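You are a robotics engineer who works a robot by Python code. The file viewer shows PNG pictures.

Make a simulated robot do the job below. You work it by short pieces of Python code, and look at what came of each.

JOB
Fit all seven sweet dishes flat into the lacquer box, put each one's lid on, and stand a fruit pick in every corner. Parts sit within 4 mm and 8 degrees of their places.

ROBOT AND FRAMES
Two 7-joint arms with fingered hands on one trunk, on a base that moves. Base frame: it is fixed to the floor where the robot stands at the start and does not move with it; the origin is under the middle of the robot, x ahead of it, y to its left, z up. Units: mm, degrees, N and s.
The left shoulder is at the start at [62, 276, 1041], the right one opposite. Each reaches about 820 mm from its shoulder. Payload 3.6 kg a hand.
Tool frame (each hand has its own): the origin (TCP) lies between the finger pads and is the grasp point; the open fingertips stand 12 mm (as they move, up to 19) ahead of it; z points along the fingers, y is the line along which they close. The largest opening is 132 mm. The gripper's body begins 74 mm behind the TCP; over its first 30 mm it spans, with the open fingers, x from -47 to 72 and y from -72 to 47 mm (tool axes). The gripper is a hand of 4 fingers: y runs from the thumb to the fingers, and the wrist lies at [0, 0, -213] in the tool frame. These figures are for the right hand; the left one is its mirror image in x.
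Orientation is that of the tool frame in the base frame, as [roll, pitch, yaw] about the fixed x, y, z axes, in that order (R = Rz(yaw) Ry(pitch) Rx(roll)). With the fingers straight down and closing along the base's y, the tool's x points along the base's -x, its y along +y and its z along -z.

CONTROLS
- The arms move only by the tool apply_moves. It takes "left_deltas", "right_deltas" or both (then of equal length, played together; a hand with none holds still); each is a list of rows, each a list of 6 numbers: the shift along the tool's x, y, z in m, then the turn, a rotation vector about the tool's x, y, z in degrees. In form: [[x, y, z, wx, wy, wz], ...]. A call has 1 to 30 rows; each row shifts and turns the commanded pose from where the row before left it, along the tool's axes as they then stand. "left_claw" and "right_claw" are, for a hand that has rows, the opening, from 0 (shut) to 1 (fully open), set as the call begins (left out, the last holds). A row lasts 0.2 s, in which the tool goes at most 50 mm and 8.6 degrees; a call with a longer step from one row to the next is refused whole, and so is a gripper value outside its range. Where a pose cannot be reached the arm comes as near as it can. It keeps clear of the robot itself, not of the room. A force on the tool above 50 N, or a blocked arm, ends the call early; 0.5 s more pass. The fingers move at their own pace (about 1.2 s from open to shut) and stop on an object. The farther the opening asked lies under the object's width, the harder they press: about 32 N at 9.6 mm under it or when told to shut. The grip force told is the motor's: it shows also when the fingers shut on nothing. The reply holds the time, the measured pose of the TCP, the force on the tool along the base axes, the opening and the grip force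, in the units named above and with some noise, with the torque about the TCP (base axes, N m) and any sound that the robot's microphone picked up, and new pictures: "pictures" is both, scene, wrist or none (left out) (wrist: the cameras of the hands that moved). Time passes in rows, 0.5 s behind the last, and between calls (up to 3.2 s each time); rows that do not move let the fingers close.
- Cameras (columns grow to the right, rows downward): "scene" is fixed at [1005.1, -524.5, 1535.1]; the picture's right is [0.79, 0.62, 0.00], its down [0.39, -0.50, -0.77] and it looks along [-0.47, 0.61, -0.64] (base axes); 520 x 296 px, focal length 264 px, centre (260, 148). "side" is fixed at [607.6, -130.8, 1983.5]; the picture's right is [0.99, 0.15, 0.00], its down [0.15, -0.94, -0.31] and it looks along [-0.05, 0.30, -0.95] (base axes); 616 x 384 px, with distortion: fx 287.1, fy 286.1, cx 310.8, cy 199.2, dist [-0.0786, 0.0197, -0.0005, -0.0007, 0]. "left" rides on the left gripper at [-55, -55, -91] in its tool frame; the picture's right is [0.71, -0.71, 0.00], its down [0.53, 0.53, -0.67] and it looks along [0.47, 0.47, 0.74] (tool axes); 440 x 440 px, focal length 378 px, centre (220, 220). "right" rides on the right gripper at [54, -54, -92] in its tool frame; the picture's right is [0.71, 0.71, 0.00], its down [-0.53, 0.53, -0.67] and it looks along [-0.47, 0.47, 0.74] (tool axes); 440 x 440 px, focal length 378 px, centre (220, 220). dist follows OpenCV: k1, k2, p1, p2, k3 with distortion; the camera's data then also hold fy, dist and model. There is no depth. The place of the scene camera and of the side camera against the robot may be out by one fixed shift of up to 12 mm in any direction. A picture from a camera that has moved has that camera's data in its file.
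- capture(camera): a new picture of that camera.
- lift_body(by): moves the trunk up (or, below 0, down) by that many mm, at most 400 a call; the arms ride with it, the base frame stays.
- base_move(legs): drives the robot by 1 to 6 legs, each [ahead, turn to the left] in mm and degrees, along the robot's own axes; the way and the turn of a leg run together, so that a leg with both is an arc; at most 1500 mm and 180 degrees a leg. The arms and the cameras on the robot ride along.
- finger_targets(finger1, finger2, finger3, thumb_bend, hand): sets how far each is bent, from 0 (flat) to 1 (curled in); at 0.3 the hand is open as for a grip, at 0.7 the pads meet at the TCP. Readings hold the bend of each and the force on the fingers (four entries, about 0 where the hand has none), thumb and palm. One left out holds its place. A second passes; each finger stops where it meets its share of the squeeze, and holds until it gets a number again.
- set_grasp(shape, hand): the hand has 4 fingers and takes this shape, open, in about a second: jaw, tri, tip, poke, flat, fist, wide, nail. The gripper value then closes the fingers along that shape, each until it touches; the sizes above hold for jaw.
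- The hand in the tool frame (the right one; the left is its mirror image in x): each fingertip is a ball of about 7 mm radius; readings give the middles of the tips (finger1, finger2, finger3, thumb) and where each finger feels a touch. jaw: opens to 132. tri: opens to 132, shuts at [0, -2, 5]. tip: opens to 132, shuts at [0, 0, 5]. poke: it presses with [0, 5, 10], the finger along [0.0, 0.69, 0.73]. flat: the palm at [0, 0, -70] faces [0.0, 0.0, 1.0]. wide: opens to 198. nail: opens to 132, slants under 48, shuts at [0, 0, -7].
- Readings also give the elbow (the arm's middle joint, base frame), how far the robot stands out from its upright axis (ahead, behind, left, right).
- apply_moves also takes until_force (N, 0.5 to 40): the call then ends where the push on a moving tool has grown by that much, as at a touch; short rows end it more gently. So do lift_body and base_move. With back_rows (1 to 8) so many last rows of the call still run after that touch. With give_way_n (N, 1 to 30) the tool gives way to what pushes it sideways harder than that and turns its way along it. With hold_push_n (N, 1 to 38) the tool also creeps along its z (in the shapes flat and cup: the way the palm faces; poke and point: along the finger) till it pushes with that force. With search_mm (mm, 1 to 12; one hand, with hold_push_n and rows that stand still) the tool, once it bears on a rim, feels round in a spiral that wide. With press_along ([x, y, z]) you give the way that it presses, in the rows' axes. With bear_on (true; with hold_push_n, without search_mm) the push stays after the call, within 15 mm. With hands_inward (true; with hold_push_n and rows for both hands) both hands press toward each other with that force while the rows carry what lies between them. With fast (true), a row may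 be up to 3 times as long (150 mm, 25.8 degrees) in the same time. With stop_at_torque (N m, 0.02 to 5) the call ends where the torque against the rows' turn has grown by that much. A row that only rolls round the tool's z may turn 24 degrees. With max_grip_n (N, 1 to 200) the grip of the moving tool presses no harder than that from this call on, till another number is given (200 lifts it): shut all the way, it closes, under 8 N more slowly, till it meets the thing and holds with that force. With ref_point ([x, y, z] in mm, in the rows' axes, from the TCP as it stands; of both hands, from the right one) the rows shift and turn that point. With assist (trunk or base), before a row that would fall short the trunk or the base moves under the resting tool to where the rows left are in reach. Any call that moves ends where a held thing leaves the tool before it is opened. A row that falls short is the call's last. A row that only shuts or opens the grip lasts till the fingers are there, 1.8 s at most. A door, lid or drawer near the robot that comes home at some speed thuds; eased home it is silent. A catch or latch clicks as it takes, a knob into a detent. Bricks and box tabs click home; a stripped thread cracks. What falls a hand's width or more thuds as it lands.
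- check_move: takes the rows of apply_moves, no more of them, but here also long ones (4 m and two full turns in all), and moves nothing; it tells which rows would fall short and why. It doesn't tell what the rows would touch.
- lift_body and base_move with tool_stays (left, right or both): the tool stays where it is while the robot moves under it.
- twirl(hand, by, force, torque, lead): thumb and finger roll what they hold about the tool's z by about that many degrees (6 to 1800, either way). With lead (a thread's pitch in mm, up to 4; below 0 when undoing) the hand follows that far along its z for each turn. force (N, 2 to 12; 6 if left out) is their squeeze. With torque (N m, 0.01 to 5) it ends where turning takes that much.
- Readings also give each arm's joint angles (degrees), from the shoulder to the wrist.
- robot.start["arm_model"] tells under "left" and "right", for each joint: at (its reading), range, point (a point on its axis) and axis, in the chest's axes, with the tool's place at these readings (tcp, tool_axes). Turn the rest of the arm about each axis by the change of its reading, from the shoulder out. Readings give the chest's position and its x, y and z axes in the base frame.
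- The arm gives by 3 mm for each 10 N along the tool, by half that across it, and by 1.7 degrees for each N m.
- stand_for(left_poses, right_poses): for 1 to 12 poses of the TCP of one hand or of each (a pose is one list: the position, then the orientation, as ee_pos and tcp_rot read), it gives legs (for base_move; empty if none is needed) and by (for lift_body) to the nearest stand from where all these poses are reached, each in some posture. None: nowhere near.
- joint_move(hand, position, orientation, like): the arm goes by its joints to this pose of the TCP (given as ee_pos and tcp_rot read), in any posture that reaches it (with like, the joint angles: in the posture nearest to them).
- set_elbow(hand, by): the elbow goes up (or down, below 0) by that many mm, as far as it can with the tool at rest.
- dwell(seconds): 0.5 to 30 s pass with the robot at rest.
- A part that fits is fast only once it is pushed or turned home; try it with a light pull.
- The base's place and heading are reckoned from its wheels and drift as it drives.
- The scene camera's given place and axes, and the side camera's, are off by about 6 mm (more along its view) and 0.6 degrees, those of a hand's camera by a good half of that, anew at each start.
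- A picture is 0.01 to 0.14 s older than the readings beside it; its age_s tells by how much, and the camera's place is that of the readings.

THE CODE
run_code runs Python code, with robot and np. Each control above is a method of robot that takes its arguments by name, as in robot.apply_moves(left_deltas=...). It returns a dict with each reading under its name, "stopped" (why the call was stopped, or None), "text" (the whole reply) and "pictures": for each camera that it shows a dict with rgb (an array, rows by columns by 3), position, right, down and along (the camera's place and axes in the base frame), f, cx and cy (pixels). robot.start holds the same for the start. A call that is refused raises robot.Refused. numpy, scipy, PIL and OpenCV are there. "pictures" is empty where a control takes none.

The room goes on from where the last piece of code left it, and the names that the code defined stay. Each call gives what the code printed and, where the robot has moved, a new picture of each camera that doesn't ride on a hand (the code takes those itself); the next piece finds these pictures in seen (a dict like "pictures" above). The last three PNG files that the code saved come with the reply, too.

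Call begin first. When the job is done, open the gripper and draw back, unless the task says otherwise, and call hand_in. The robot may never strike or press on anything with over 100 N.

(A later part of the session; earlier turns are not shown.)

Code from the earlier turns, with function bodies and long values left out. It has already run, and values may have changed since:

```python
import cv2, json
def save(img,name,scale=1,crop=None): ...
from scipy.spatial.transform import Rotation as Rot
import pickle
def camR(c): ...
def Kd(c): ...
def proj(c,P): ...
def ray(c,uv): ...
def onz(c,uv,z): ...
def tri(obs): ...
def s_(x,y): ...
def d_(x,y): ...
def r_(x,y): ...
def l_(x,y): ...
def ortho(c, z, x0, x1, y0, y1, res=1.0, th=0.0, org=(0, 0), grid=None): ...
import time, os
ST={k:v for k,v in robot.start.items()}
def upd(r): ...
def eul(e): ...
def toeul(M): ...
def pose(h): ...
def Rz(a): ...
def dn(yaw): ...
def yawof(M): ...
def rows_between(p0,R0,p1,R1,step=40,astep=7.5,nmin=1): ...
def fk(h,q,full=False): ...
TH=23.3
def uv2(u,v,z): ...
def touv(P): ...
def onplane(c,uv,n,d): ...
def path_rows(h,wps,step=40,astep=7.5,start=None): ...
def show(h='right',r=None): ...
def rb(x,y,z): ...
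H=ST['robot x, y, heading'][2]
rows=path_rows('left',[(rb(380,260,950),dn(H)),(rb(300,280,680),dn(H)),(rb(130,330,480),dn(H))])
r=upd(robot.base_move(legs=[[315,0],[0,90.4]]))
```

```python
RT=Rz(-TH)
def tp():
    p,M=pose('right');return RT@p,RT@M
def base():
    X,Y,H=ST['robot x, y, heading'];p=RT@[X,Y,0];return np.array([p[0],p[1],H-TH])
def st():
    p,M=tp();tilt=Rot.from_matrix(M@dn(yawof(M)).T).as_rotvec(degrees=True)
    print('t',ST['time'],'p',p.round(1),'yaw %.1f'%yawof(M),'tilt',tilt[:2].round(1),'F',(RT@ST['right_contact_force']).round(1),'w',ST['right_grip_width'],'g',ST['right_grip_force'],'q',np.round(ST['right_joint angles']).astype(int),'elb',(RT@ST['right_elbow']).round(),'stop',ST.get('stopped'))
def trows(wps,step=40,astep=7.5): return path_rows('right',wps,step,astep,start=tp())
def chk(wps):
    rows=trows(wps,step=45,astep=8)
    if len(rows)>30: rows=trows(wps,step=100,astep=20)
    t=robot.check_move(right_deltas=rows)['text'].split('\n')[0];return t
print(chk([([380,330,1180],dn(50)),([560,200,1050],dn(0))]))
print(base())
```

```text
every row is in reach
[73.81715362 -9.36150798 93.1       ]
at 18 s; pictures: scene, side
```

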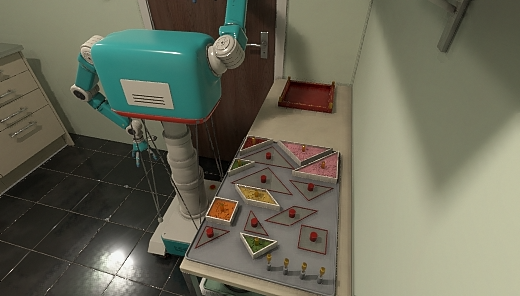

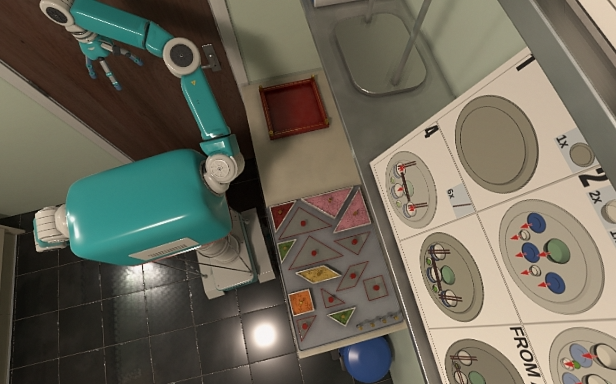

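```python
os.makedirs('pics',exist_ok=True)
def run(rows,**kw):
    r=None
    for i in range(0,len(rows),30):
        r=upd(robot.apply_moves(right_deltas=rows[i:i+30],**kw))
        if r['stopped']: print('STOPPED',r['stopped']);break
    return r
def go(wps,step=40,astep=7.5,check=True,**kw):
    rows=trows(wps,step,astep)
    if check:
        t=chk(wps)
        if 'every row' not in t: raise RuntimeError(t)
    return run(rows,**kw)
PICS=[]
def tcam(c):
    c=dict(c)
    for k in('position','right','down','along'): c[k]=RT@np.asarray(c[k],float)
    return c
def snap(tag=''):
    c=tcam(robot.capture(camera='right')['pictures']['right']);c['tag']=tag;c['base']=base();c['tp']=tp();c['q']=list(ST['right_joint angles']);c['id']=len(PICS)
    c['tips']=np.array(ST['right_fingertips'])
    PICS.append(c);pickle.dump(c,open('pics/%04d.pkl'%c['id'],'wb'));return c
go([([380,330,1180],dn(50)),([560,200,1050],dn(0))]);st()
c=snap('box');save(c,'a.png',2)
print(ST['chest position'],ST['trunk travel left (down, up)'],base())
```

```text
t 21.6 p [ 563.   197.5 1049.4] yaw 0.1 tilt [-0.1 -0. ] F [ 0.7  0.4 -0.2] w 131.8 g 0.1 q [100 142 -90 137 109 -95  18] elb [ 626.  -83. 1230.] stop None
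[67.6, 28.1, 1149.2] [-427.0, 249.0] [ 71.03095165 -10.77468829  93.        ]
at 22 s; pictures: scene, side, a.png
```

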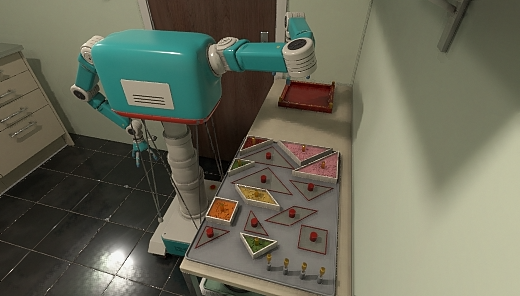

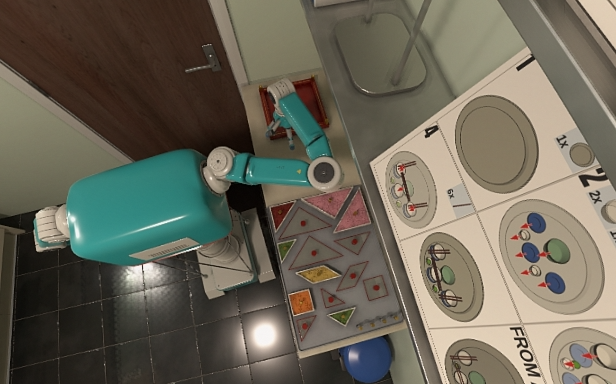

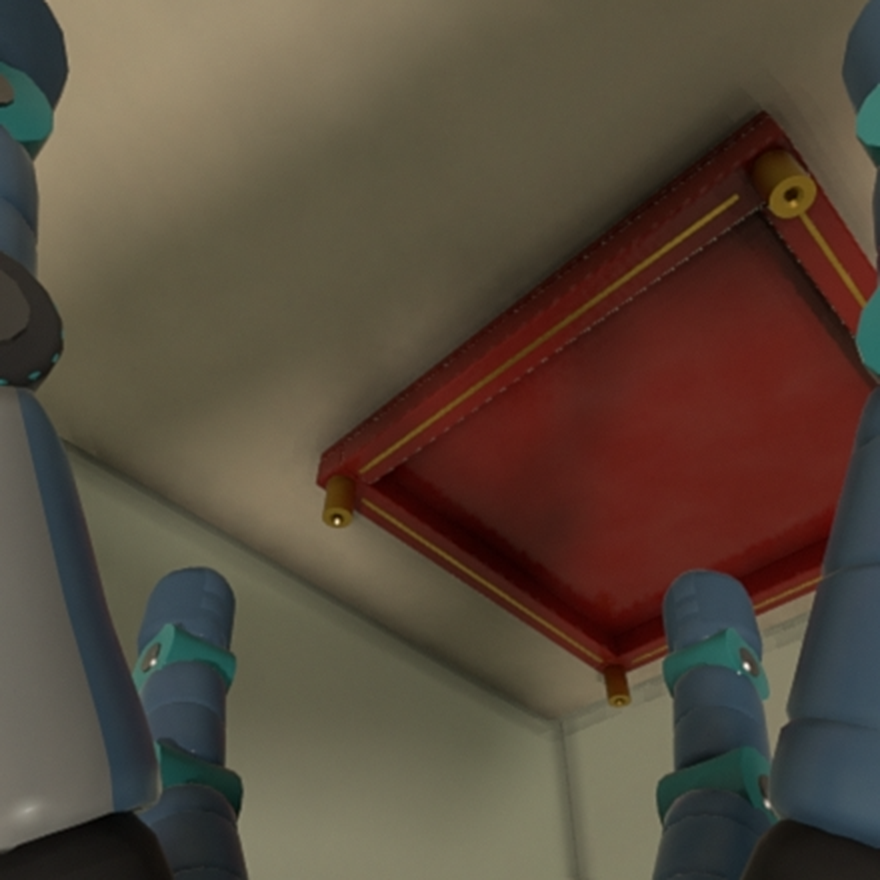

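```python
r=upd(robot.base_move(legs=[[-400,0]]));print(base());st()
r=upd(robot.set_grasp(shape='wide',hand='right'));print(ST['right_fingertips'])
c1=snap('tray')
go([([620,-200,1000],dn(-45))]);st();c2=snap('tray')
save(np.hstack([c1['rgb'],c2['rgb']]),'a.png',2)
```

```text
[  90.31408844 -399.83099608   93.6       ]
t 24.6 p [ 580.9 -189.8 1048.6] yaw 0.4 tilt [-0.2 -0. ] F [-0.2  0.1 -0.9] w 131.8 g 0.0 q [100 142 -90 136 109 -95  18] elb [ 641. -471. 1233.] stop None
[[103.6, -0.1, -16.8], [0.2, 103.7, -16.9], [-103.6, -0.2, -18.1], [0.1, -100.6, -14.0]]
t 27.9 p [ 619.6 -200.6 1000.6] yaw -45.1 tilt [-0.2  0.1] F [ 0.   0.  -0.8] w 195.1 g 0.0 q [ 93 145 -98 133 102 -84  53] elb [ 632. -488. 1241.] stop None
at 28 s; pictures: scene, side, a.png
```

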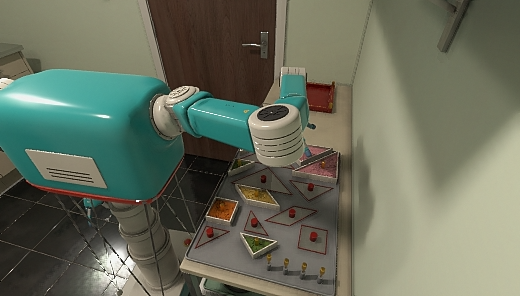

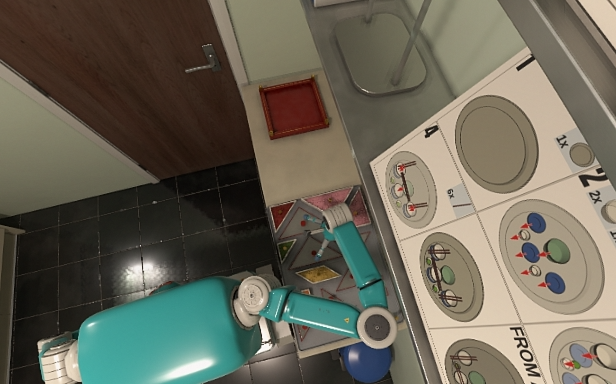

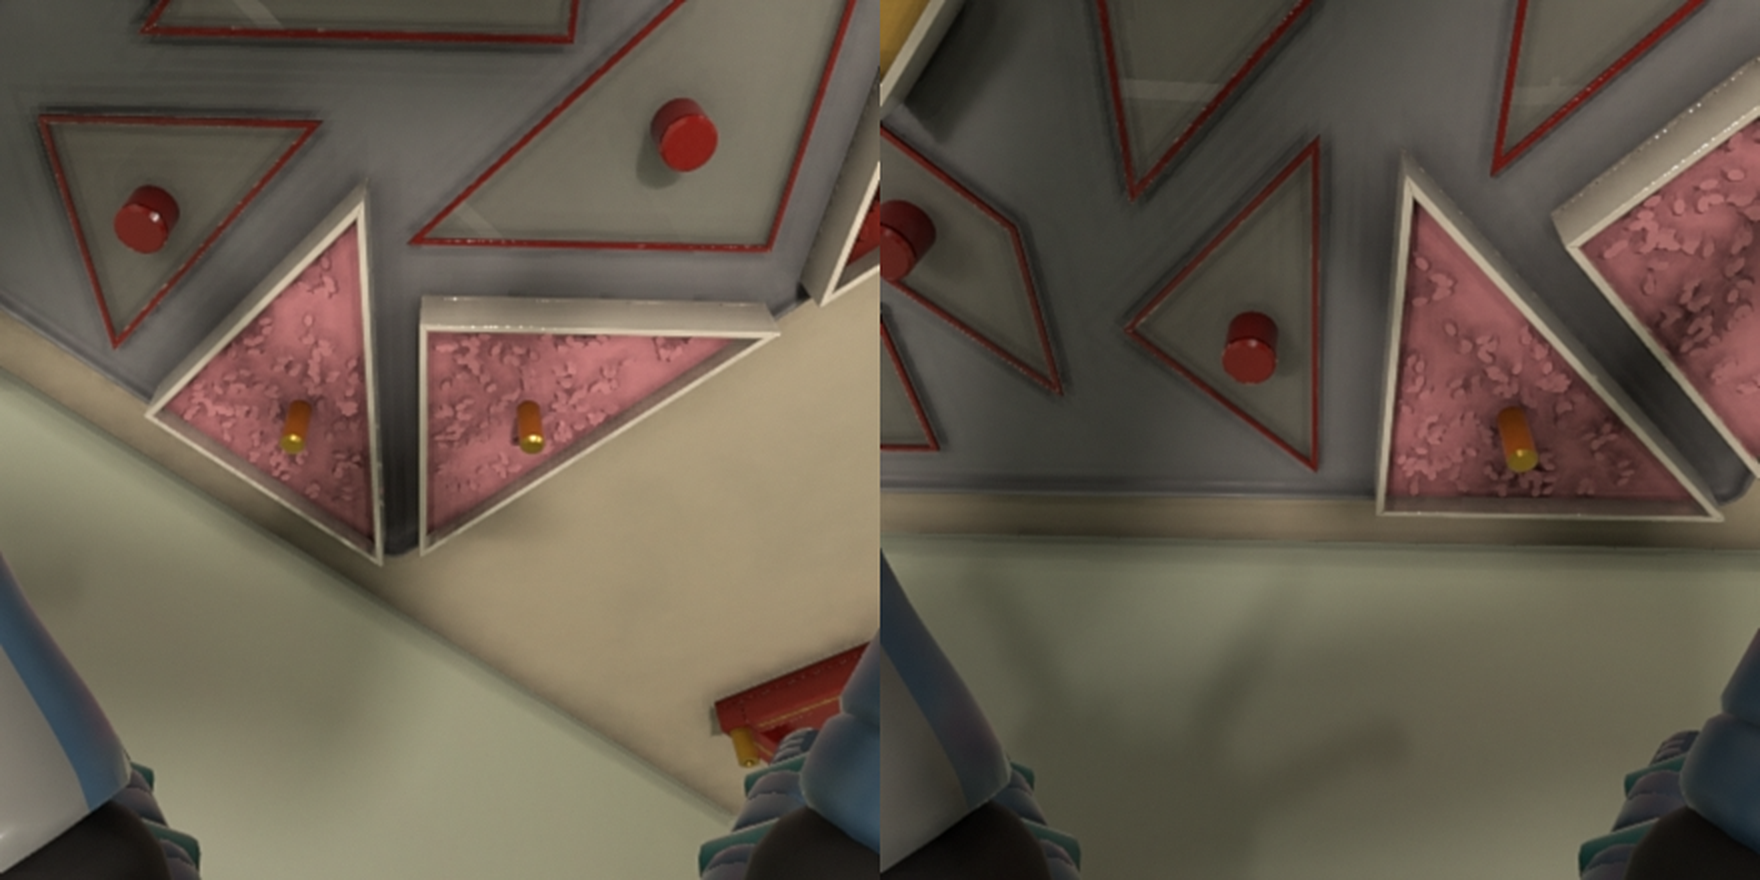

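```python
def sheet(cs,name,ncol=3,scale=1.3):
    ims=[]
    for c in cs:
        im=(c['rgb'] if isinstance(c,dict) else c).copy()
        if isinstance(c,dict): cv2.putText(im,str(c['id']),(200,430),0,0.7,(255,255,0),2)
        ims.append(im)
    while len(ims)%ncol: ims.append(np.zeros_like(ims[0]))
    save(np.vstack([np.hstack(ims[i:i+ncol]) for i in range(0,len(ims),ncol)]),name,scale)
def tilted(yaw,t):
    # lean so that the camera looks more nearly straight down by t degrees
    ax=np.array([1,1,0])/2**.5
    return dn(yaw)@Rot.from_rotvec(-ax*np.radians(t)).as_matrix()
al=np.array([-.471,.473,.745]);print(tilted(0,20)@al)
views=[([600,-130,980],dn(-45)),([600,-90,980],dn(-100)),([640,-60,980],dn(-150)),([560,-60,970],dn(-140)),([540,-110,980],dn(-60)),([600,-130,980],dn(10)),([640,-130,980],dn(60)),([660,-120,980],dn(110)),([640,-80,990],dn(160))]
out=[]
for P,M in views:
    try: go([(P,M)])
    except RuntimeError as e: print(P,e);continue
    robot.dwell(seconds=0.5);st();out.append(snap('tray'))
sheet(out,'a.png')
```

```text
[ 0.62270927  0.62470927 -0.47176955]
t 28.8 p [ 599.  -132.9  980.1] yaw -45.2 tilt [0.  0.3] F [-0.6  0.4 -0.8] w 195.1 g 0.0 q [  91  130 -100  129  101  -77   63] elb [ 660. -413. 1253.] stop None
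t 31.3 p [601.9 -87.2 980.6] yaw -99.8 tilt [-0.2 -0.1] F [ 0.7 -0.7  0. ] w 195.3 g 0.1 q [ 90 121 -98 121 102 -77 119] elb [ 666. -358. 1259.] stop None
t 33.7 p [637.9 -61.9 980.3] yaw -149.8 tilt [ 0.6 -0. ] F [ 0.4  0.1 -0.6] w 195.4 g 0.0 q [ 86 118 -96 111 104 -75 161] elb [ 665. -345. 1259.] stop None
t 35.1 p [560.9 -60.6 967.6] yaw -140.1 tilt [-0.2 -0.1] F [ 0.   0.1 -0.3] w 195.4 g 0.0 q [ 85 113 -93 123 101 -74 168] elb [ 667. -319. 1257.] stop None
t 38.1 p [ 538.3 -108.7  983.6] yaw -60.1 tilt [ 0.  -0.1] F [-0.7 -0.4  0. ] w 195.7 g 0.1 q [ 83 121 -88 134 102 -75  92] elb [ 665. -363. 1264.] stop None
t 41.0 p [ 600.8 -126.8  978.8] yaw 10.3 tilt [-0.2  0.3] F [-0.5 -0.7  0.4] w 195.7 g 0.0 q [ 86 128 -96 128 102 -75   7] elb [ 658. -403. 1261.] stop None
t 43.3 p [ 640.8 -131.6  980.2] yaw 59.8 tilt [-0.2 -0.2] F [ 0.2 -0.1  0.7] w 195.7 g 0.0 q [ 87 130 -98 122 102 -76 -50] elb [ 655. -413. 1257.] stop None
t 45.6 p [ 659.7 -120.4  980.3] yaw 110.1 tilt [0.2 0.2] F [-0.  -0.1  0.3] w 195.7 g 0.1 q [  90  128 -102  116  102  -76 -104] elb [ 659. -405. 1257.] stop None
t 47.9 p [639.8 -77.7 988.3] yaw 160.1 tilt [ 0.  -0.2] F [-0.4 -0.  -0.3] w 195.7 g 0.1 q [  91  121  -99  114  103  -78 -149] elb [ 669. -362. 1257.] stop None
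at 48 s; pictures: scene, side, a.png
```

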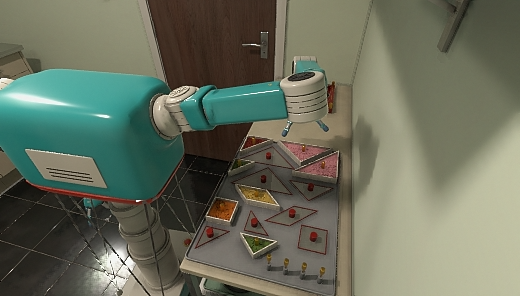

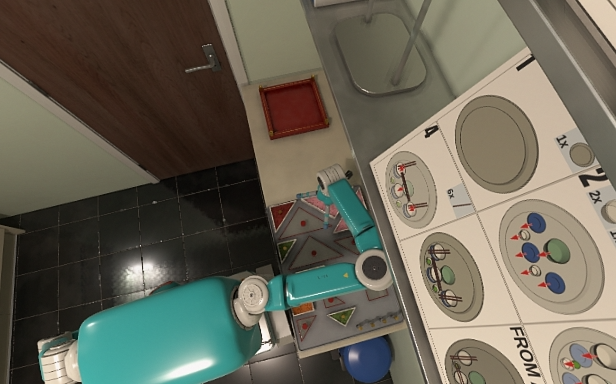

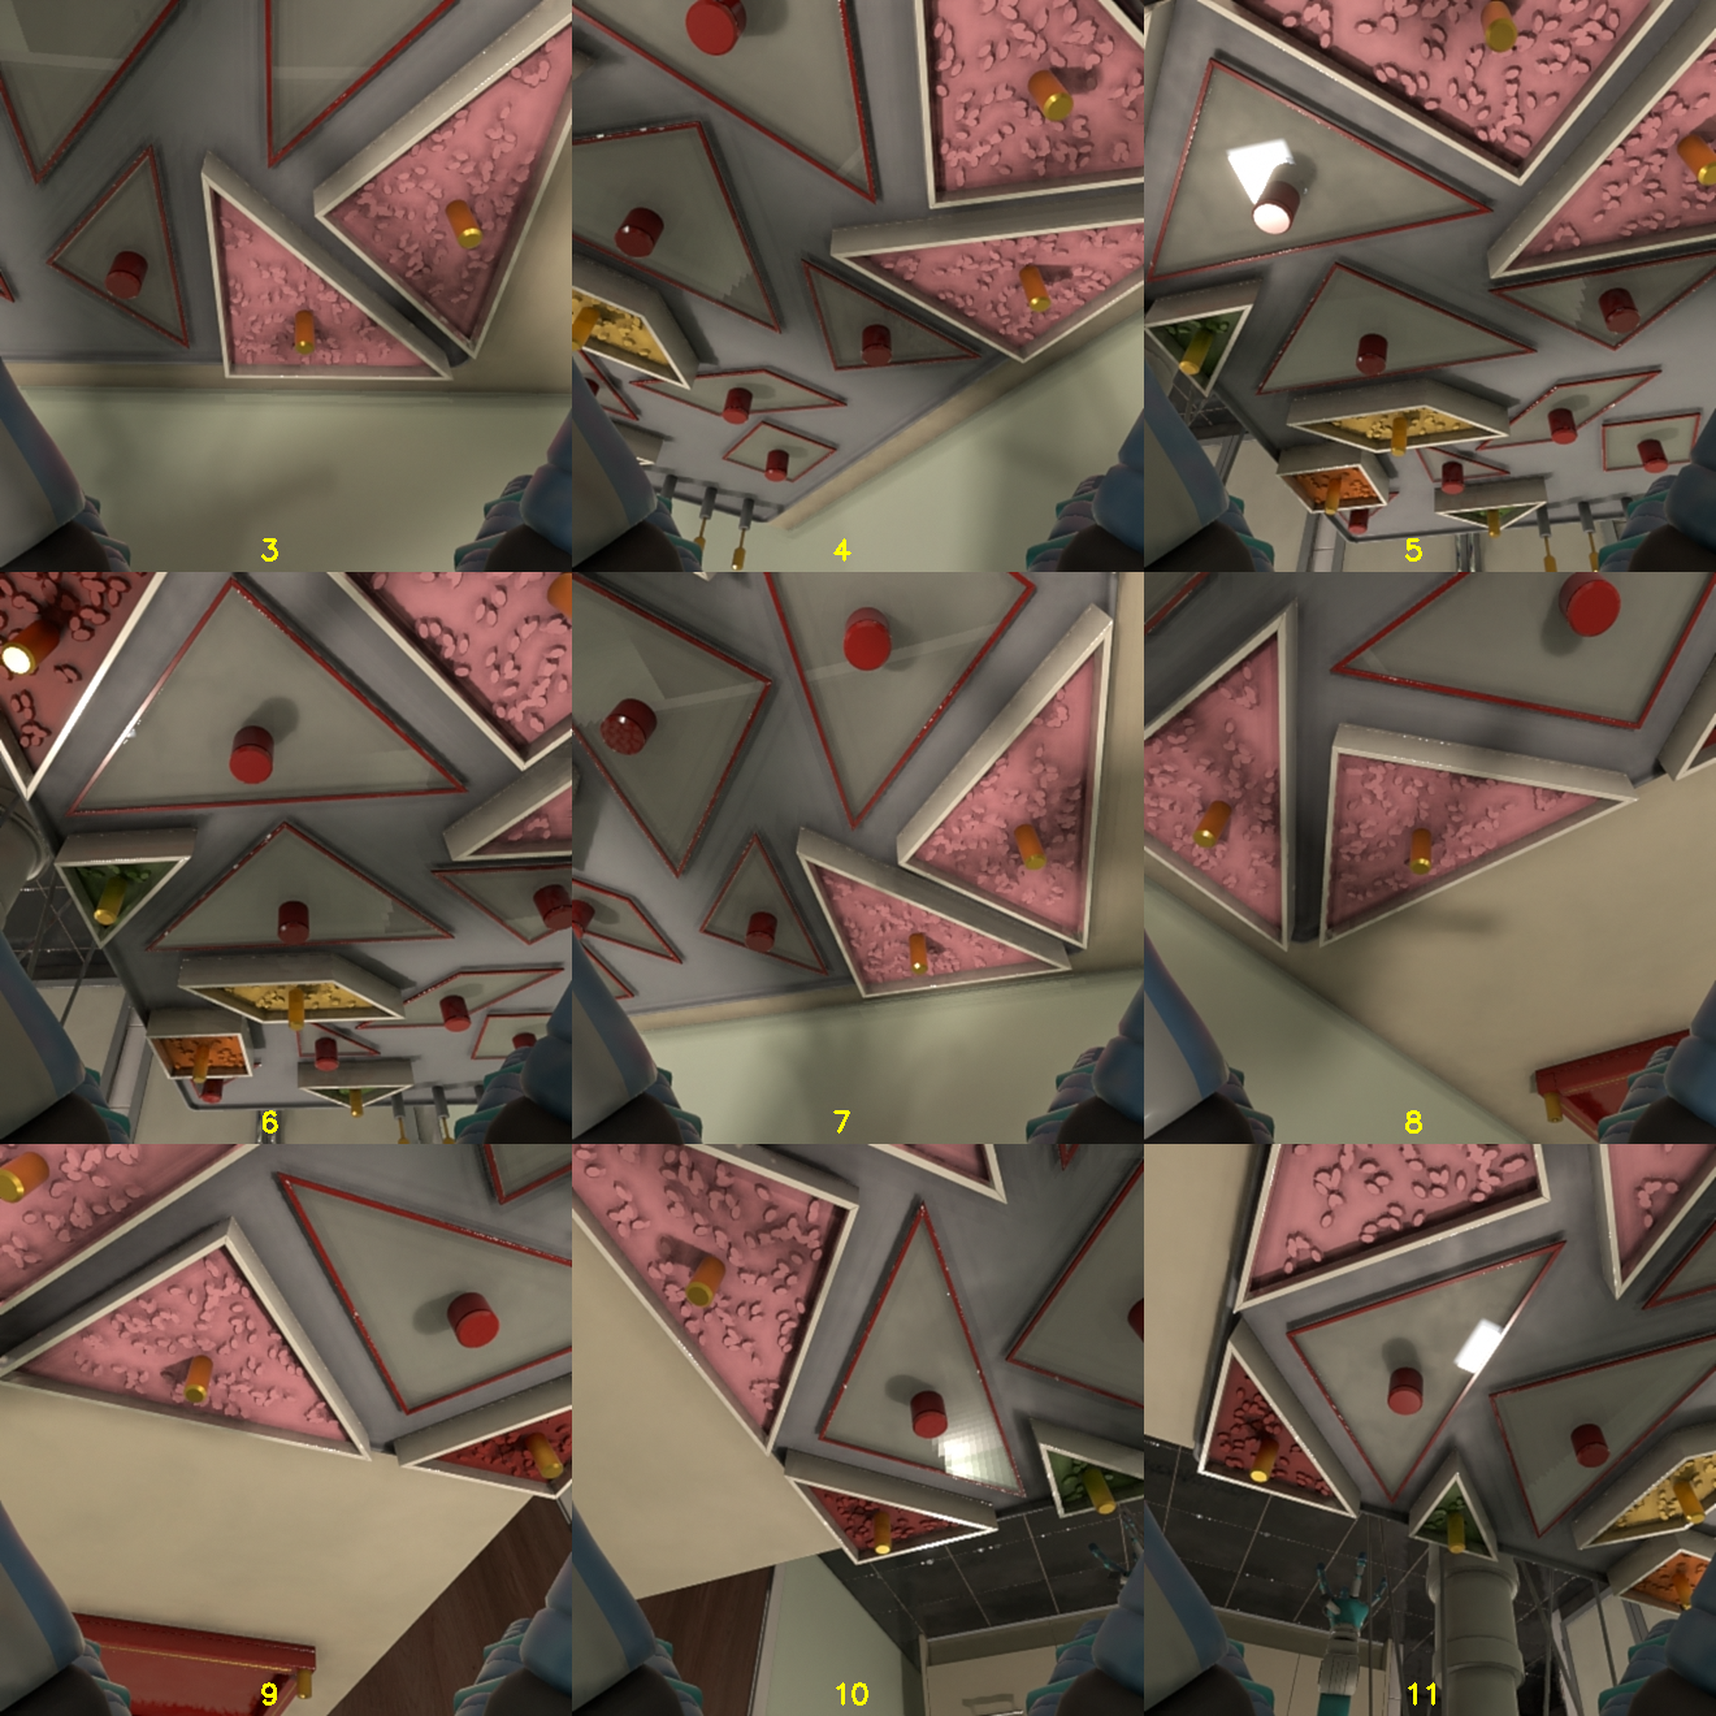

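```python
for i in range(6):
    upd(robot.dwell(seconds=0.5));p,M=tp();c=tcam(robot.capture(camera='right')['pictures']['right'])
    print(p.round(2),toeul(M).round(2),c['position'].round(2),(M.T@(c['position']-p)).round(2),base().round(2),ST['chest position'])
for c in PICS[3:]:
    p,M=c['tp'];print(c['id'],(M.T@(c['position']-p)).round(2),(M.T@c['along']).round(4),(M.T@c['right']).round(4),c['age_s'])
```

```text
[639.89 -77.86 988.1 ] [180.   -0.2 -20.2] [ 709.21  -46.84 1081.  ] [ 54.67 -53.04 -92.71] [  90.22 -399.79   93.6 ] [241.1, -326.4, 1147.9]
[639.89 -77.86 988.1 ] [180.   -0.2 -20.2] [ 709.17  -46.94 1081.  ] [ 54.67 -52.94 -92.71] [  90.22 -399.79   93.6 ] [241.1, -326.4, 1147.9]
[639.89 -77.86 988.1 ] [180.   -0.2 -20.2] [ 709.21  -46.84 1081.  ] [ 54.67 -53.04 -92.71] [  90.22 -399.79   93.6 ] [241.1, -326.4, 1147.9]
[639.89 -77.86 988.1 ] [180.   -0.2 -20.2] [ 709.12  -46.81 1081.  ] [ 54.57 -53.04 -92.71] [  90.22 -399.79   93.6 ] [241.1, -326.4, 1147.9]
[639.89 -77.86 988.1 ] [180.   -0.2 -20.2] [ 709.12  -46.81 1081.  ] [ 54.57 -53.04 -92.71] [  90.22 -399.79   93.6 ] [241.1, -326.4, 1147.9]
[639.89 -77.86 988.1 ] [180.   -0.2 -20.2] [ 709.17  -46.94 1081.  ] [ 54.67 -52.94 -92.71] [  90.22 -399.79   93.6 ] [241.1, -326.4, 1147.9]
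3 [ 54.01 -55.53 -92.42] [-0.4719  0.4728  0.7442] [ 0.7071  0.7072 -0.0008] 0.036
4 [ 53.43 -55.42 -94.18] [-0.4708  0.4739  0.7441] [0.7099 0.7043 0.0008] 0.038
5 [ 54.47 -53.94 -91.95] [-0.4714  0.4736  0.744 ] [ 0.7073  0.7069 -0.0018] 0.024
6 [ 55.28 -53.48 -92.39] [-0.4737  0.4707  0.7444] [0.7064 0.708  0.0019] 0.042
7 [ 53.77 -53.67 -93.09] [-0.4743  0.469   0.7451] [0.7049 0.7093 0.0022] 0.028
8 [ 54.77 -54.39 -93.82] [-0.4759  0.4692  0.7439] [0.7043 0.71   0.0026] 0.048
9 [ 55.9  -53.47 -92.72] [-0.4735  0.4724  0.7433] [ 7.057e-01  7.085e-01 -7.000e-04] 0.05
10 [ 55.52 -53.82 -92.69] [-0.4709  0.471   0.7458] [ 0.7057  0.7084 -0.0018] 0.019
11 [ 54.94 -52.81 -92.42] [-0.474   0.4724  0.7431] [ 0.7032  0.711  -0.0034] 0.038
at 51 s; pictures: scene, side
```

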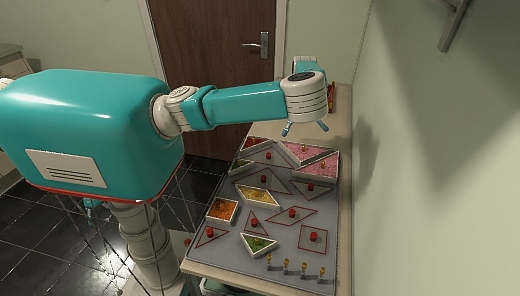

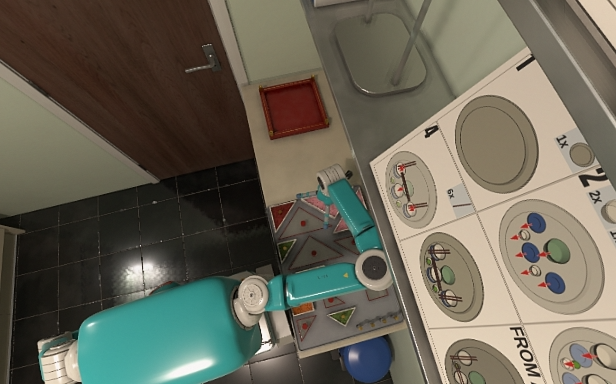

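```python
def tilted(yaw,t):
    ax=np.array([1,1,0])/2**.5
    return dn(yaw)@Rot.from_rotvec(ax*np.radians(t)).as_matrix()
views=[([600,-120,1000],tilted(135,25)),([600,-130,1040],tilted(90,35)),([620,-150,1040],tilted(20,35)),([660,-150,1030],tilted(-45,35)),([640,-180,1030],tilted(-100,30)),([620,-180,990],dn(-135))]
out=[]
for P,M in views:
    try: go([(P,M)])
    except RuntimeError as e: print(P,e);continue
    upd(robot.dwell(seconds=0.5));st();out.append(snap('tray'))
sheet(out,'a.png')
```

```text
t 53.4 p [ 599.  -121.7 1003.8] yaw 138.0 tilt [  0.7 -25. ] F [0.2 0.5 0. ] w 195.7 g 0.0 q [ 89 120 -91 140  82 -93 -94] elb [ 664. -360. 1259.] stop None
t 55.8 p [ 600.7 -129.2 1036.4] yaw 95.5 tilt [-23.8 -25.7] F [-0.3 -0.3 -1.3] w 195.7 g 0.0 q [  88  107  -87  124   99 -114  -54] elb [ 663. -285. 1256.] stop None
t 58.7 p [ 620.4 -148.5 1041.3] yaw 25.6 tilt [-32.3  13.1] F [-0.5  0.8  0.2] w 195.7 g 0.0 q [  81  114  -89  100  124 -110  -14] elb [ 665. -325. 1257.] stop None
t 61.4 p [ 660.3 -150.6 1029.8] yaw -39.4 tilt [-2. 35.] F [ 0.1  0.2 -1.3] w 195.7 g 0.0 q [  80  129 -100   92  143  -90   20] elb [ 656. -406. 1266.] stop None
[640, -180, 1030] right hand would fall short: row 6, 7 (row 6: joint 2 at its end (1 is at the shoulder); short by 5.0 mm and 7.0 degrees; another posture of the arm reaches the last pose; with assist the robot looks for a place from which the rows are in reach)
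t 64.9 p [ 620.7 -180.5  990. ] yaw -134.9 tilt [0.6 0. ] F [-0.  -0.3  0.4] w 195.7 g 0.1 q [ 49 142 -74 132 115 -58 137] elb [ 603. -438. 1343.] stop None
at 65 s; pictures: scene, side, a.png
```

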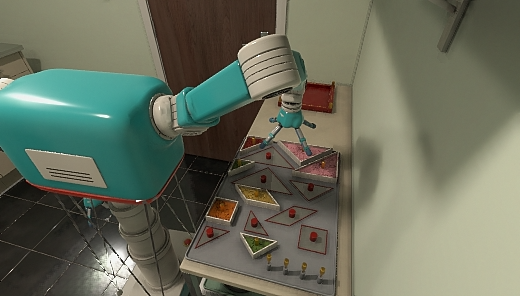

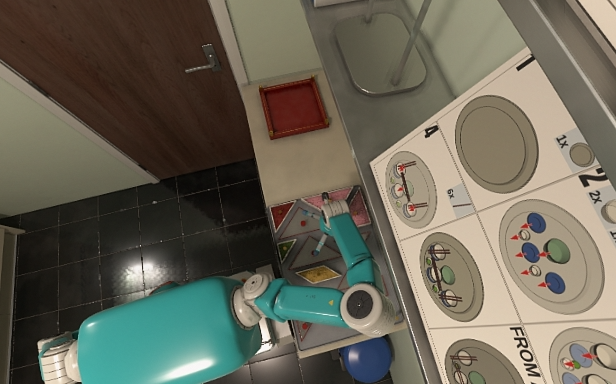

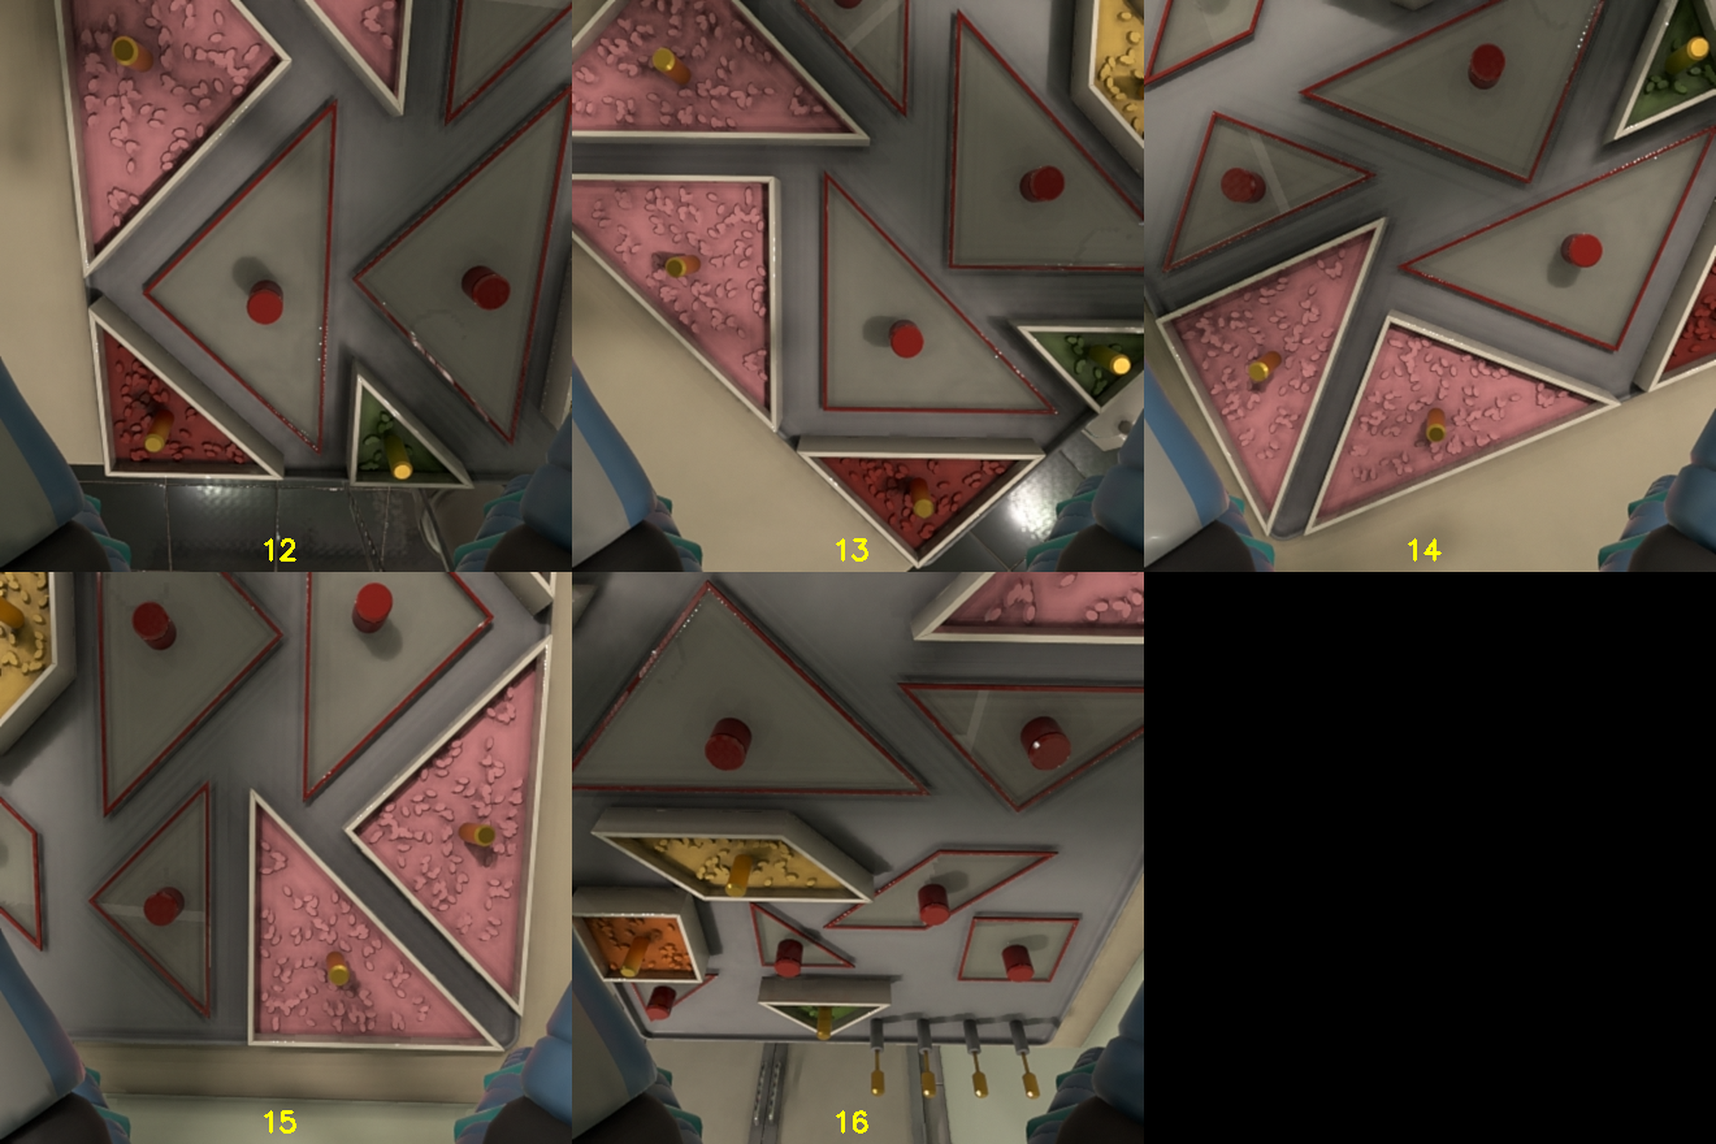

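```python
from scipy.optimize import least_squares
raw={3:"P1A 226 377 P1B 203 171 P1C 452 379 P2A 316 215 P2B 473 357 LaB 272 166 LbB 37 183 LmA 49 262 LmB 151 146 LmC 188 347",
4:"P2A 930 208 P1B 831 256 P1A 1023 361 LaB 875 203 LbA 701 122 LbB 779 331 LmB 805 259 LmA 838 369 LmC 981 354",
5:"P2A 1521 184 LaA 1212 59 LaB 1492 210 P1B 1490 278 LbA 1337 263 LbB 1536 350 LbC 1258 393 LmB 1492 293 LmA 1617 348",
6:"LaA 233 579 LaB 466 791 LaC 70 813 P2A 523 769 LbA 286 823 LbB 454 936 LbC 148 948 P1B 451 858 LmB 434 871",
7:"LaA 1036 588 LaB 854 826 LbA 772 683 LbB 679 877 P2A 898 863 P2B 1087 947 P2C 1113 622 P1B 797 857 P1A 863 996 P1C 1071 968 LmB 755 833 LmA 702 929 LmC 826 973",
8:"P1B 1286 612 P1C 1287 949 P2A 1332 748 P2B 1320 945 P2C 1637 799 LaB 1333 669 LaA 1640 728",
9:"P2A 227 1238 P2C 370 1459 LaB 278 1175 LaA 407 1413 LbA 499 1203",
10:"P2A 858 1207 P2C 770 1454 LaB 923 1203 LaA 820 1439 LaC 1025 1496 LbA 1007 1358 P1B 1006 1202",
11:"P2A 1550 1198 P2C 1236 1310 LaA 1287 1333 LaB 1566 1241 LaC 1392 1501 LbA 1490 1395 LbC 1539 1536 P1B 1618 1298",
12:"P2A 291 60 P2C 87 277 LaA 144 293 LaB 336 100 LaC 320 451 LbA 354 277 LbC 513 443 P1B 402 116 LmB 447 123",
13:"P1B 869 143 P2A 779 177 P2C 777 430 LaB 826 172 LaA 824 411 LaC 1056 412 LbB 958 10 LbA 949 268 LmB 906 114",
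14:"P1A 1156 318 P1B 1386 218 P1C 1270 535 P2A 1389 318 P2B 1307 533 P2C 1620 403 LaB 1400 267 LaA 1618 351 LbB 1300 94 LbA 1531 183 LmA 1214 112 LmB 1375 175 LmC 1165 271",
15:"P1A 249 1045 P1B 251 790 P1C 504 1049 P2A 344 830 P2B 522 1014 P2C 550 641 LaB 305 801 LaA 493 620 LbA 283 634 LbB 105 816 LmA 90 901 LmB 209 784 LmC 210 1017"}
OBS=[]
for i,s in raw.items():
    t=s.split()
    for k in range(0,len(t),3): OBS.append((i,t[k],np.array([(float(t[k+1])%572+.5)/1.3-.5,(float(t[k+2])%572+.5)/1.3-.5])))
names=sorted({o[1] for o in OBS})
def corr(c,m):
    Rm=camR(c);U,_,Vt=np.linalg.svd(Rm);Rm=U@Vt
    d=dict(c);d['position']=np.asarray(c['position'])+Rm.T@m[:3];R2=Rot.from_rotvec(np.radians(m[3:6])).as_matrix().T@Rm
    d['right'],d['down'],d['along']=R2;d['cx']=c['cx']-.5;d['cy']=c['cy']-.5
    if len(m)>6: d['f']=c['f']*(1+m[6]/100)
    return d
P0=np.array([tri([(PICS[i],uv) for i,n,uv in OBS if n==nm])[0] for nm in names])
def res(x):
    cs={i:corr(PICS[i],x[:6]) for i in raw};P=x[6:].reshape(-1,3)
    return np.concatenate([proj(cs[i],P[names.index(n)])[0]-uv for i,n,uv in OBS])
x0=np.r_[np.zeros(6),P0.ravel()];print('before',res(x0).std())
s=least_squares(res,x0,loss='soft_l1');print(s.x[:6].round(2),res(s.x).std())
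PT=dict(zip(names,s.x[6:].reshape(-1,3)))
for n in names: print(n,PT[n].round(1))
e=res(s.x).reshape(-1,2)
for i in raw: print(i,e[[o[0]==i for o in OBS]].mean(0).round(2),e[[o[0]==i for o in OBS]].std(0).round(2))
MNT=s.x[:6].copy()
for p in('P1','P2','La','Lb','Lm'): print(p,[np.linalg.norm(PT[p+a]-PT[p+b]).round(1) for a,b in('AB','AC','BC')])
```

```text
before 3.0366575661466295
[-1.86 -5.42  5.78 -0.32 -0.45 -0.01] 1.18471977661407
LaA [539.9 -32.  828.8]
LaB [ 649.6 -145.8  828. ]
LaC [ 426.8 -142.1  827.6]
LbA [ 549.4 -159.4  828.2]
LbB [ 659.  -273.6  828.1]
LbC [ 432.4 -273.3  824.2]
LmA [ 715.4 -286.4  827.1]
LmB [ 638.2 -207.4  827.4]
LmC [ 793.2 -209.2  828.7]
P1A [ 802.  -181.3  849.4]
P1B [ 641.7 -178.1  847.8]
P1C [802.6 -21.4 851.5]
P2A [ 667.1 -121.7  848.2]
P2B [780.  -11.4 850.8]
P2C [556.1  -6.3 847.3]
3 [0.35 0.25] [0.65 0.42]
4 [-0.31 -0.76] [0.99 1.08]
5 [0.8  0.37] [0.71 0.72]
6 [-0.07  0.16] [0.76 0.43]
7 [ 0.62 -0.38] [0.96 1.57]
8 [-0.22 -2.47] [0.7  1.53]
9 [-0.01 -1.66] [0.74 1.19]
10 [-1.11  0.64] [0.78 1.31]
11 [0.19 0.7 ] [0.63 0.79]
12 [-1.52 -0.37] [0.61 0.68]
13 [0.5 0.5] [1.43 1.09]
14 [-0.26 -0.5 ] [0.43 0.82]
15 [0.07 0.41] [0.65 1.28]
P1 [np.float64(160.3), np.float64(159.9), np.float64(224.7)]
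P2 [np.float64(157.9), np.float64(160.1), np.float64(224.0)]
La [np.float64(158.1), np.float64(157.8), np.float64(222.9)]
Lb [np.float64(158.2), np.float64(163.3), np.float64(226.6)]
Lm [np.float64(110.4), np.float64(109.6), np.float64(155.1)]
at 65 s; pictures: none, as the robot has not moved
```

```python
from scipy import ndimage as ndi
q2=2**.5
def nominal(kind,S):
    # counter-clockwise, centroid at the origin; triangles: right angle first, legs along +x and +y
    if kind in 'LMS':
        a={'L':S/q2,'M':S/2,'S':S/2/q2}[kind];V=np.array([[0,0],[a,0],[0,a]])
    elif kind=='Q': a=S/2/q2;V=np.array([[0,0],[a,0],[a,a],[0,a]])
    elif kind=='P': V=np.array([[0,0],[S/2,0],[S*.75,S/4],[S/4,S/4]])
    elif kind=='B': V=np.array([[0,0],[S,0],[S,S],[0,S]])
    return V-V.mean(0)
def inset(V,g):
    E=np.roll(V,-1,0)-V;E=E/np.linalg.norm(E,axis=1,keepdims=True);N=np.c_[-E[:,1],E[:,0]];Np=np.roll(N,1,0)
    return V+g*(N+Np)/(1+(N*Np).sum(1))[:,None]
def R2(a): a=np.radians(a);return np.array([[np.cos(a),-np.sin(a)],[np.sin(a),np.cos(a)]])
def chan(c,k):
    key='ch_'+k
    if key not in c:
        f=c['rgb'].astype(np.float32)
        if k=='white': v=(f[...,1]+f[...,2])/2
        elif k=='red': v=f[...,0]*0.6-f[...,1]*0.9-f[...,2]*0.3
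        elif k=='gold': v=f[...,1]*1.0+f[...,0]*0.3-f[...,2]*1.0
        elif k=='G': v=f[...,1]
        elif k=='R': v=f[...,0]
        c[key]=ndi.gaussian_filter(v,0.5)
    return c[key]
def pj(c,P):
    X=(P-c['position'])@camR(c).T;z=np.maximum(X[:,2],1e-3)
    return np.stack([c['f']*X[:,0]/z+c['cx'],c['f']*X[:,1]/z+c['cy']],1)
def edge_meas(c,img,P,T,N,rng,thr=4):
    # N points from the bright side to the dark side
    q=pj(c,P);t=pj(c,P+T)-q;t/=np.linalg.norm(t,axis=1,keepdims=True)+1e-9;n=np.c_[-t[:,1],t[:,0]]
    sg=np.sign(((pj(c,P+N*.5)-q)*n).sum(1));n*=sg[:,None]
    s=np.arange(-rng-1,rng+1.01,.25)
    prof=0
    for k in(-2,-1,0,1,2):
        xy=q[:,None,:]+n[:,None,:]*s[None,:,None]+t[:,None,:]*k
        prof=prof+ndi.map_coordinates(img,[xy[...,1],xy[...,0]],order=1,mode='nearest')/5
    g=-ndi.gaussian_filter1d(prof,2.0,axis=1,order=1,mode='nearest')*4
    g=g[:,4:-4];s=s[4:-4];j=np.argmax(g*np.exp(-.5*(s/(rng*1.2))**2),1);i=np.arange(len(j))
    for _ in range(3):
        j=np.clip(j,1,len(s)-2);j=j+(g[i,j+1]>g[i,j])*1-(g[i,j-1]>g[i,j])*(g[i,j+1]<=g[i,j])
    ok=(j>0)&(j<len(s)-1);j=np.clip(j,1,len(s)-2)
    a,b,d=g[i,j-1],g[i,j],g[i,j+1];off=s[j]+.25*np.clip(.5*(a-d)/(a-2*b+d-1e-9),-1,1)
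    dep=(P-c['position'])@c['along']
    ok&=(b>thr)&(q.min(1)>4)&(q.max(1)<435)&(dep>30)
    if 'mask' in c:
        qi=np.clip(q.round().astype(int),0,439);ok&=~c['mask'][qi[:,1],qi[:,0]]
    return q+n*off[:,None],n,ok,b
G=dict(S=232.,gd=1.2,td=3.5,gl=1.8,tl=2.5)
def ring(o,G,which):
    g=G['gd'] if o['cls']=='dish' else G['gl'];t=G['td'] if o['cls']=='dish' else G['tl']
    V=inset(nominal(o['kind'],G['S']),g+(t if which else 0));return V
def place3(o,V):
    P=np.c_[V@R2(o['th']).T,np.zeros(len(V))]
    if 'tx' in o: P=P@Rot.from_rotvec([o['tx'],o['ty'],0],degrees=True).as_matrix().T
    return P+[o['x'],o['y'],o['z']]
def obj_meas(c,o,G,rng,step=6,maxd=420):
    Vo=place3(o,ring(o,G,0));Vi=place3(o,ring(o,G,1));n=len(Vo);out=[]
    img=chan(c,'white' if o['cls']=='dish' else 'red')
    for k in range(n):
        E=Vo[(k+1)%n]-Vo[k];E/=np.linalg.norm(E);Nout=np.array([E[1],-E[0],0])
        d=(c['position']-Vo[k])@Nout
        for w in (0,1):
            if w==0 and d>0: continue
            if w==1 and d<-4: continue
            V=Vi if w else Vo;L=np.linalg.norm(V[(k+1)%n]-V[k]);m=max(2,int((L-12)/step));f=np.linspace(6/L,1-6/L,m)
            P=V[k]+f[:,None]*(V[(k+1)%n]-V[k])
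            q,nn,ok,b=edge_meas(c,img,P,E[None],(-Nout if w else Nout)[None],rng)
            ok&=np.linalg.norm(P-c['position'],axis=1)<maxd
            if ok.sum()>=2: out.append((w,k,f[ok],q[ok],nn[ok]))
    if not out: return None
    return dict(w=np.concatenate([np.full(len(a[2]),a[0]) for a in out]),k=np.concatenate([np.full(len(a[2]),a[1]) for a in out]),f=np.concatenate([a[2] for a in out]),q=np.vstack([a[3] for a in out]),n=np.vstack([a[4] for a in out]))
def obj_pts(o,G,m):
    V=np.stack([place3(o,ring(o,G,0)),place3(o,ring(o,G,1))]);n=V.shape[1]
    A=V[m['w'],m['k']];B=V[m['w'],(m['k']+1)%n];return A+m['f'][:,None]*(B-A)
def obj_res(c,o,G,m): return ((pj(c,obj_pts(o,G,m))-m['q'])*m['n']).sum(1)
def from_pts(cls,kind,A,B,C):
    if np.cross(B[:2]-A[:2],C[:2]-A[:2])<0: B,C=C,B
    ce=(A+B+C)/3;th=np.degrees(np.arctan2(*(C-B)[1::-1]))-135
    return dict(cls=cls,kind=kind,x=ce[0],y=ce[1],z=ce[2],th=th)
OB={n:from_pts(cl,k,PT[n+'A'],PT[n+'B'],PT[n+'C']) for n,cl,k in[('P1','dish','L'),('P2','dish','L'),('La','lid','L'),('Lb','lid','L'),('Lm','lid','M')]}
def draw(c,obs,G,sc=2,ms=None):
    im=cv2.resize(c['rgb'],None,fx=sc,fy=sc,interpolation=cv2.INTER_CUBIC)
    for o in obs:
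        for w in(0,1):
            P=place3(o,ring(o,G,w))
            if ((P-c['position'])@c['along']).min()<20: continue
            q=(pj(c,P)+.5)*sc-.5;cv2.polylines(im,[(q*16).astype(np.int32)],True,(0,255,255),1,cv2.LINE_AA,4)
    return im
a=ortho(corr(PICS[12],MNT),848,380,700,-330,30,.5,grid=50);b=ortho(corr(PICS[16],MNT),848,400,850,-620,-200,.5,grid=50);b2=ortho(corr(PICS[16],MNT),828,400,850,-620,-200,.5,grid=50)
save(a,'a.png');save(np.hstack([b,b2]),'b.png')
```

```text
at 65 s; pictures: a.png, b.png
```

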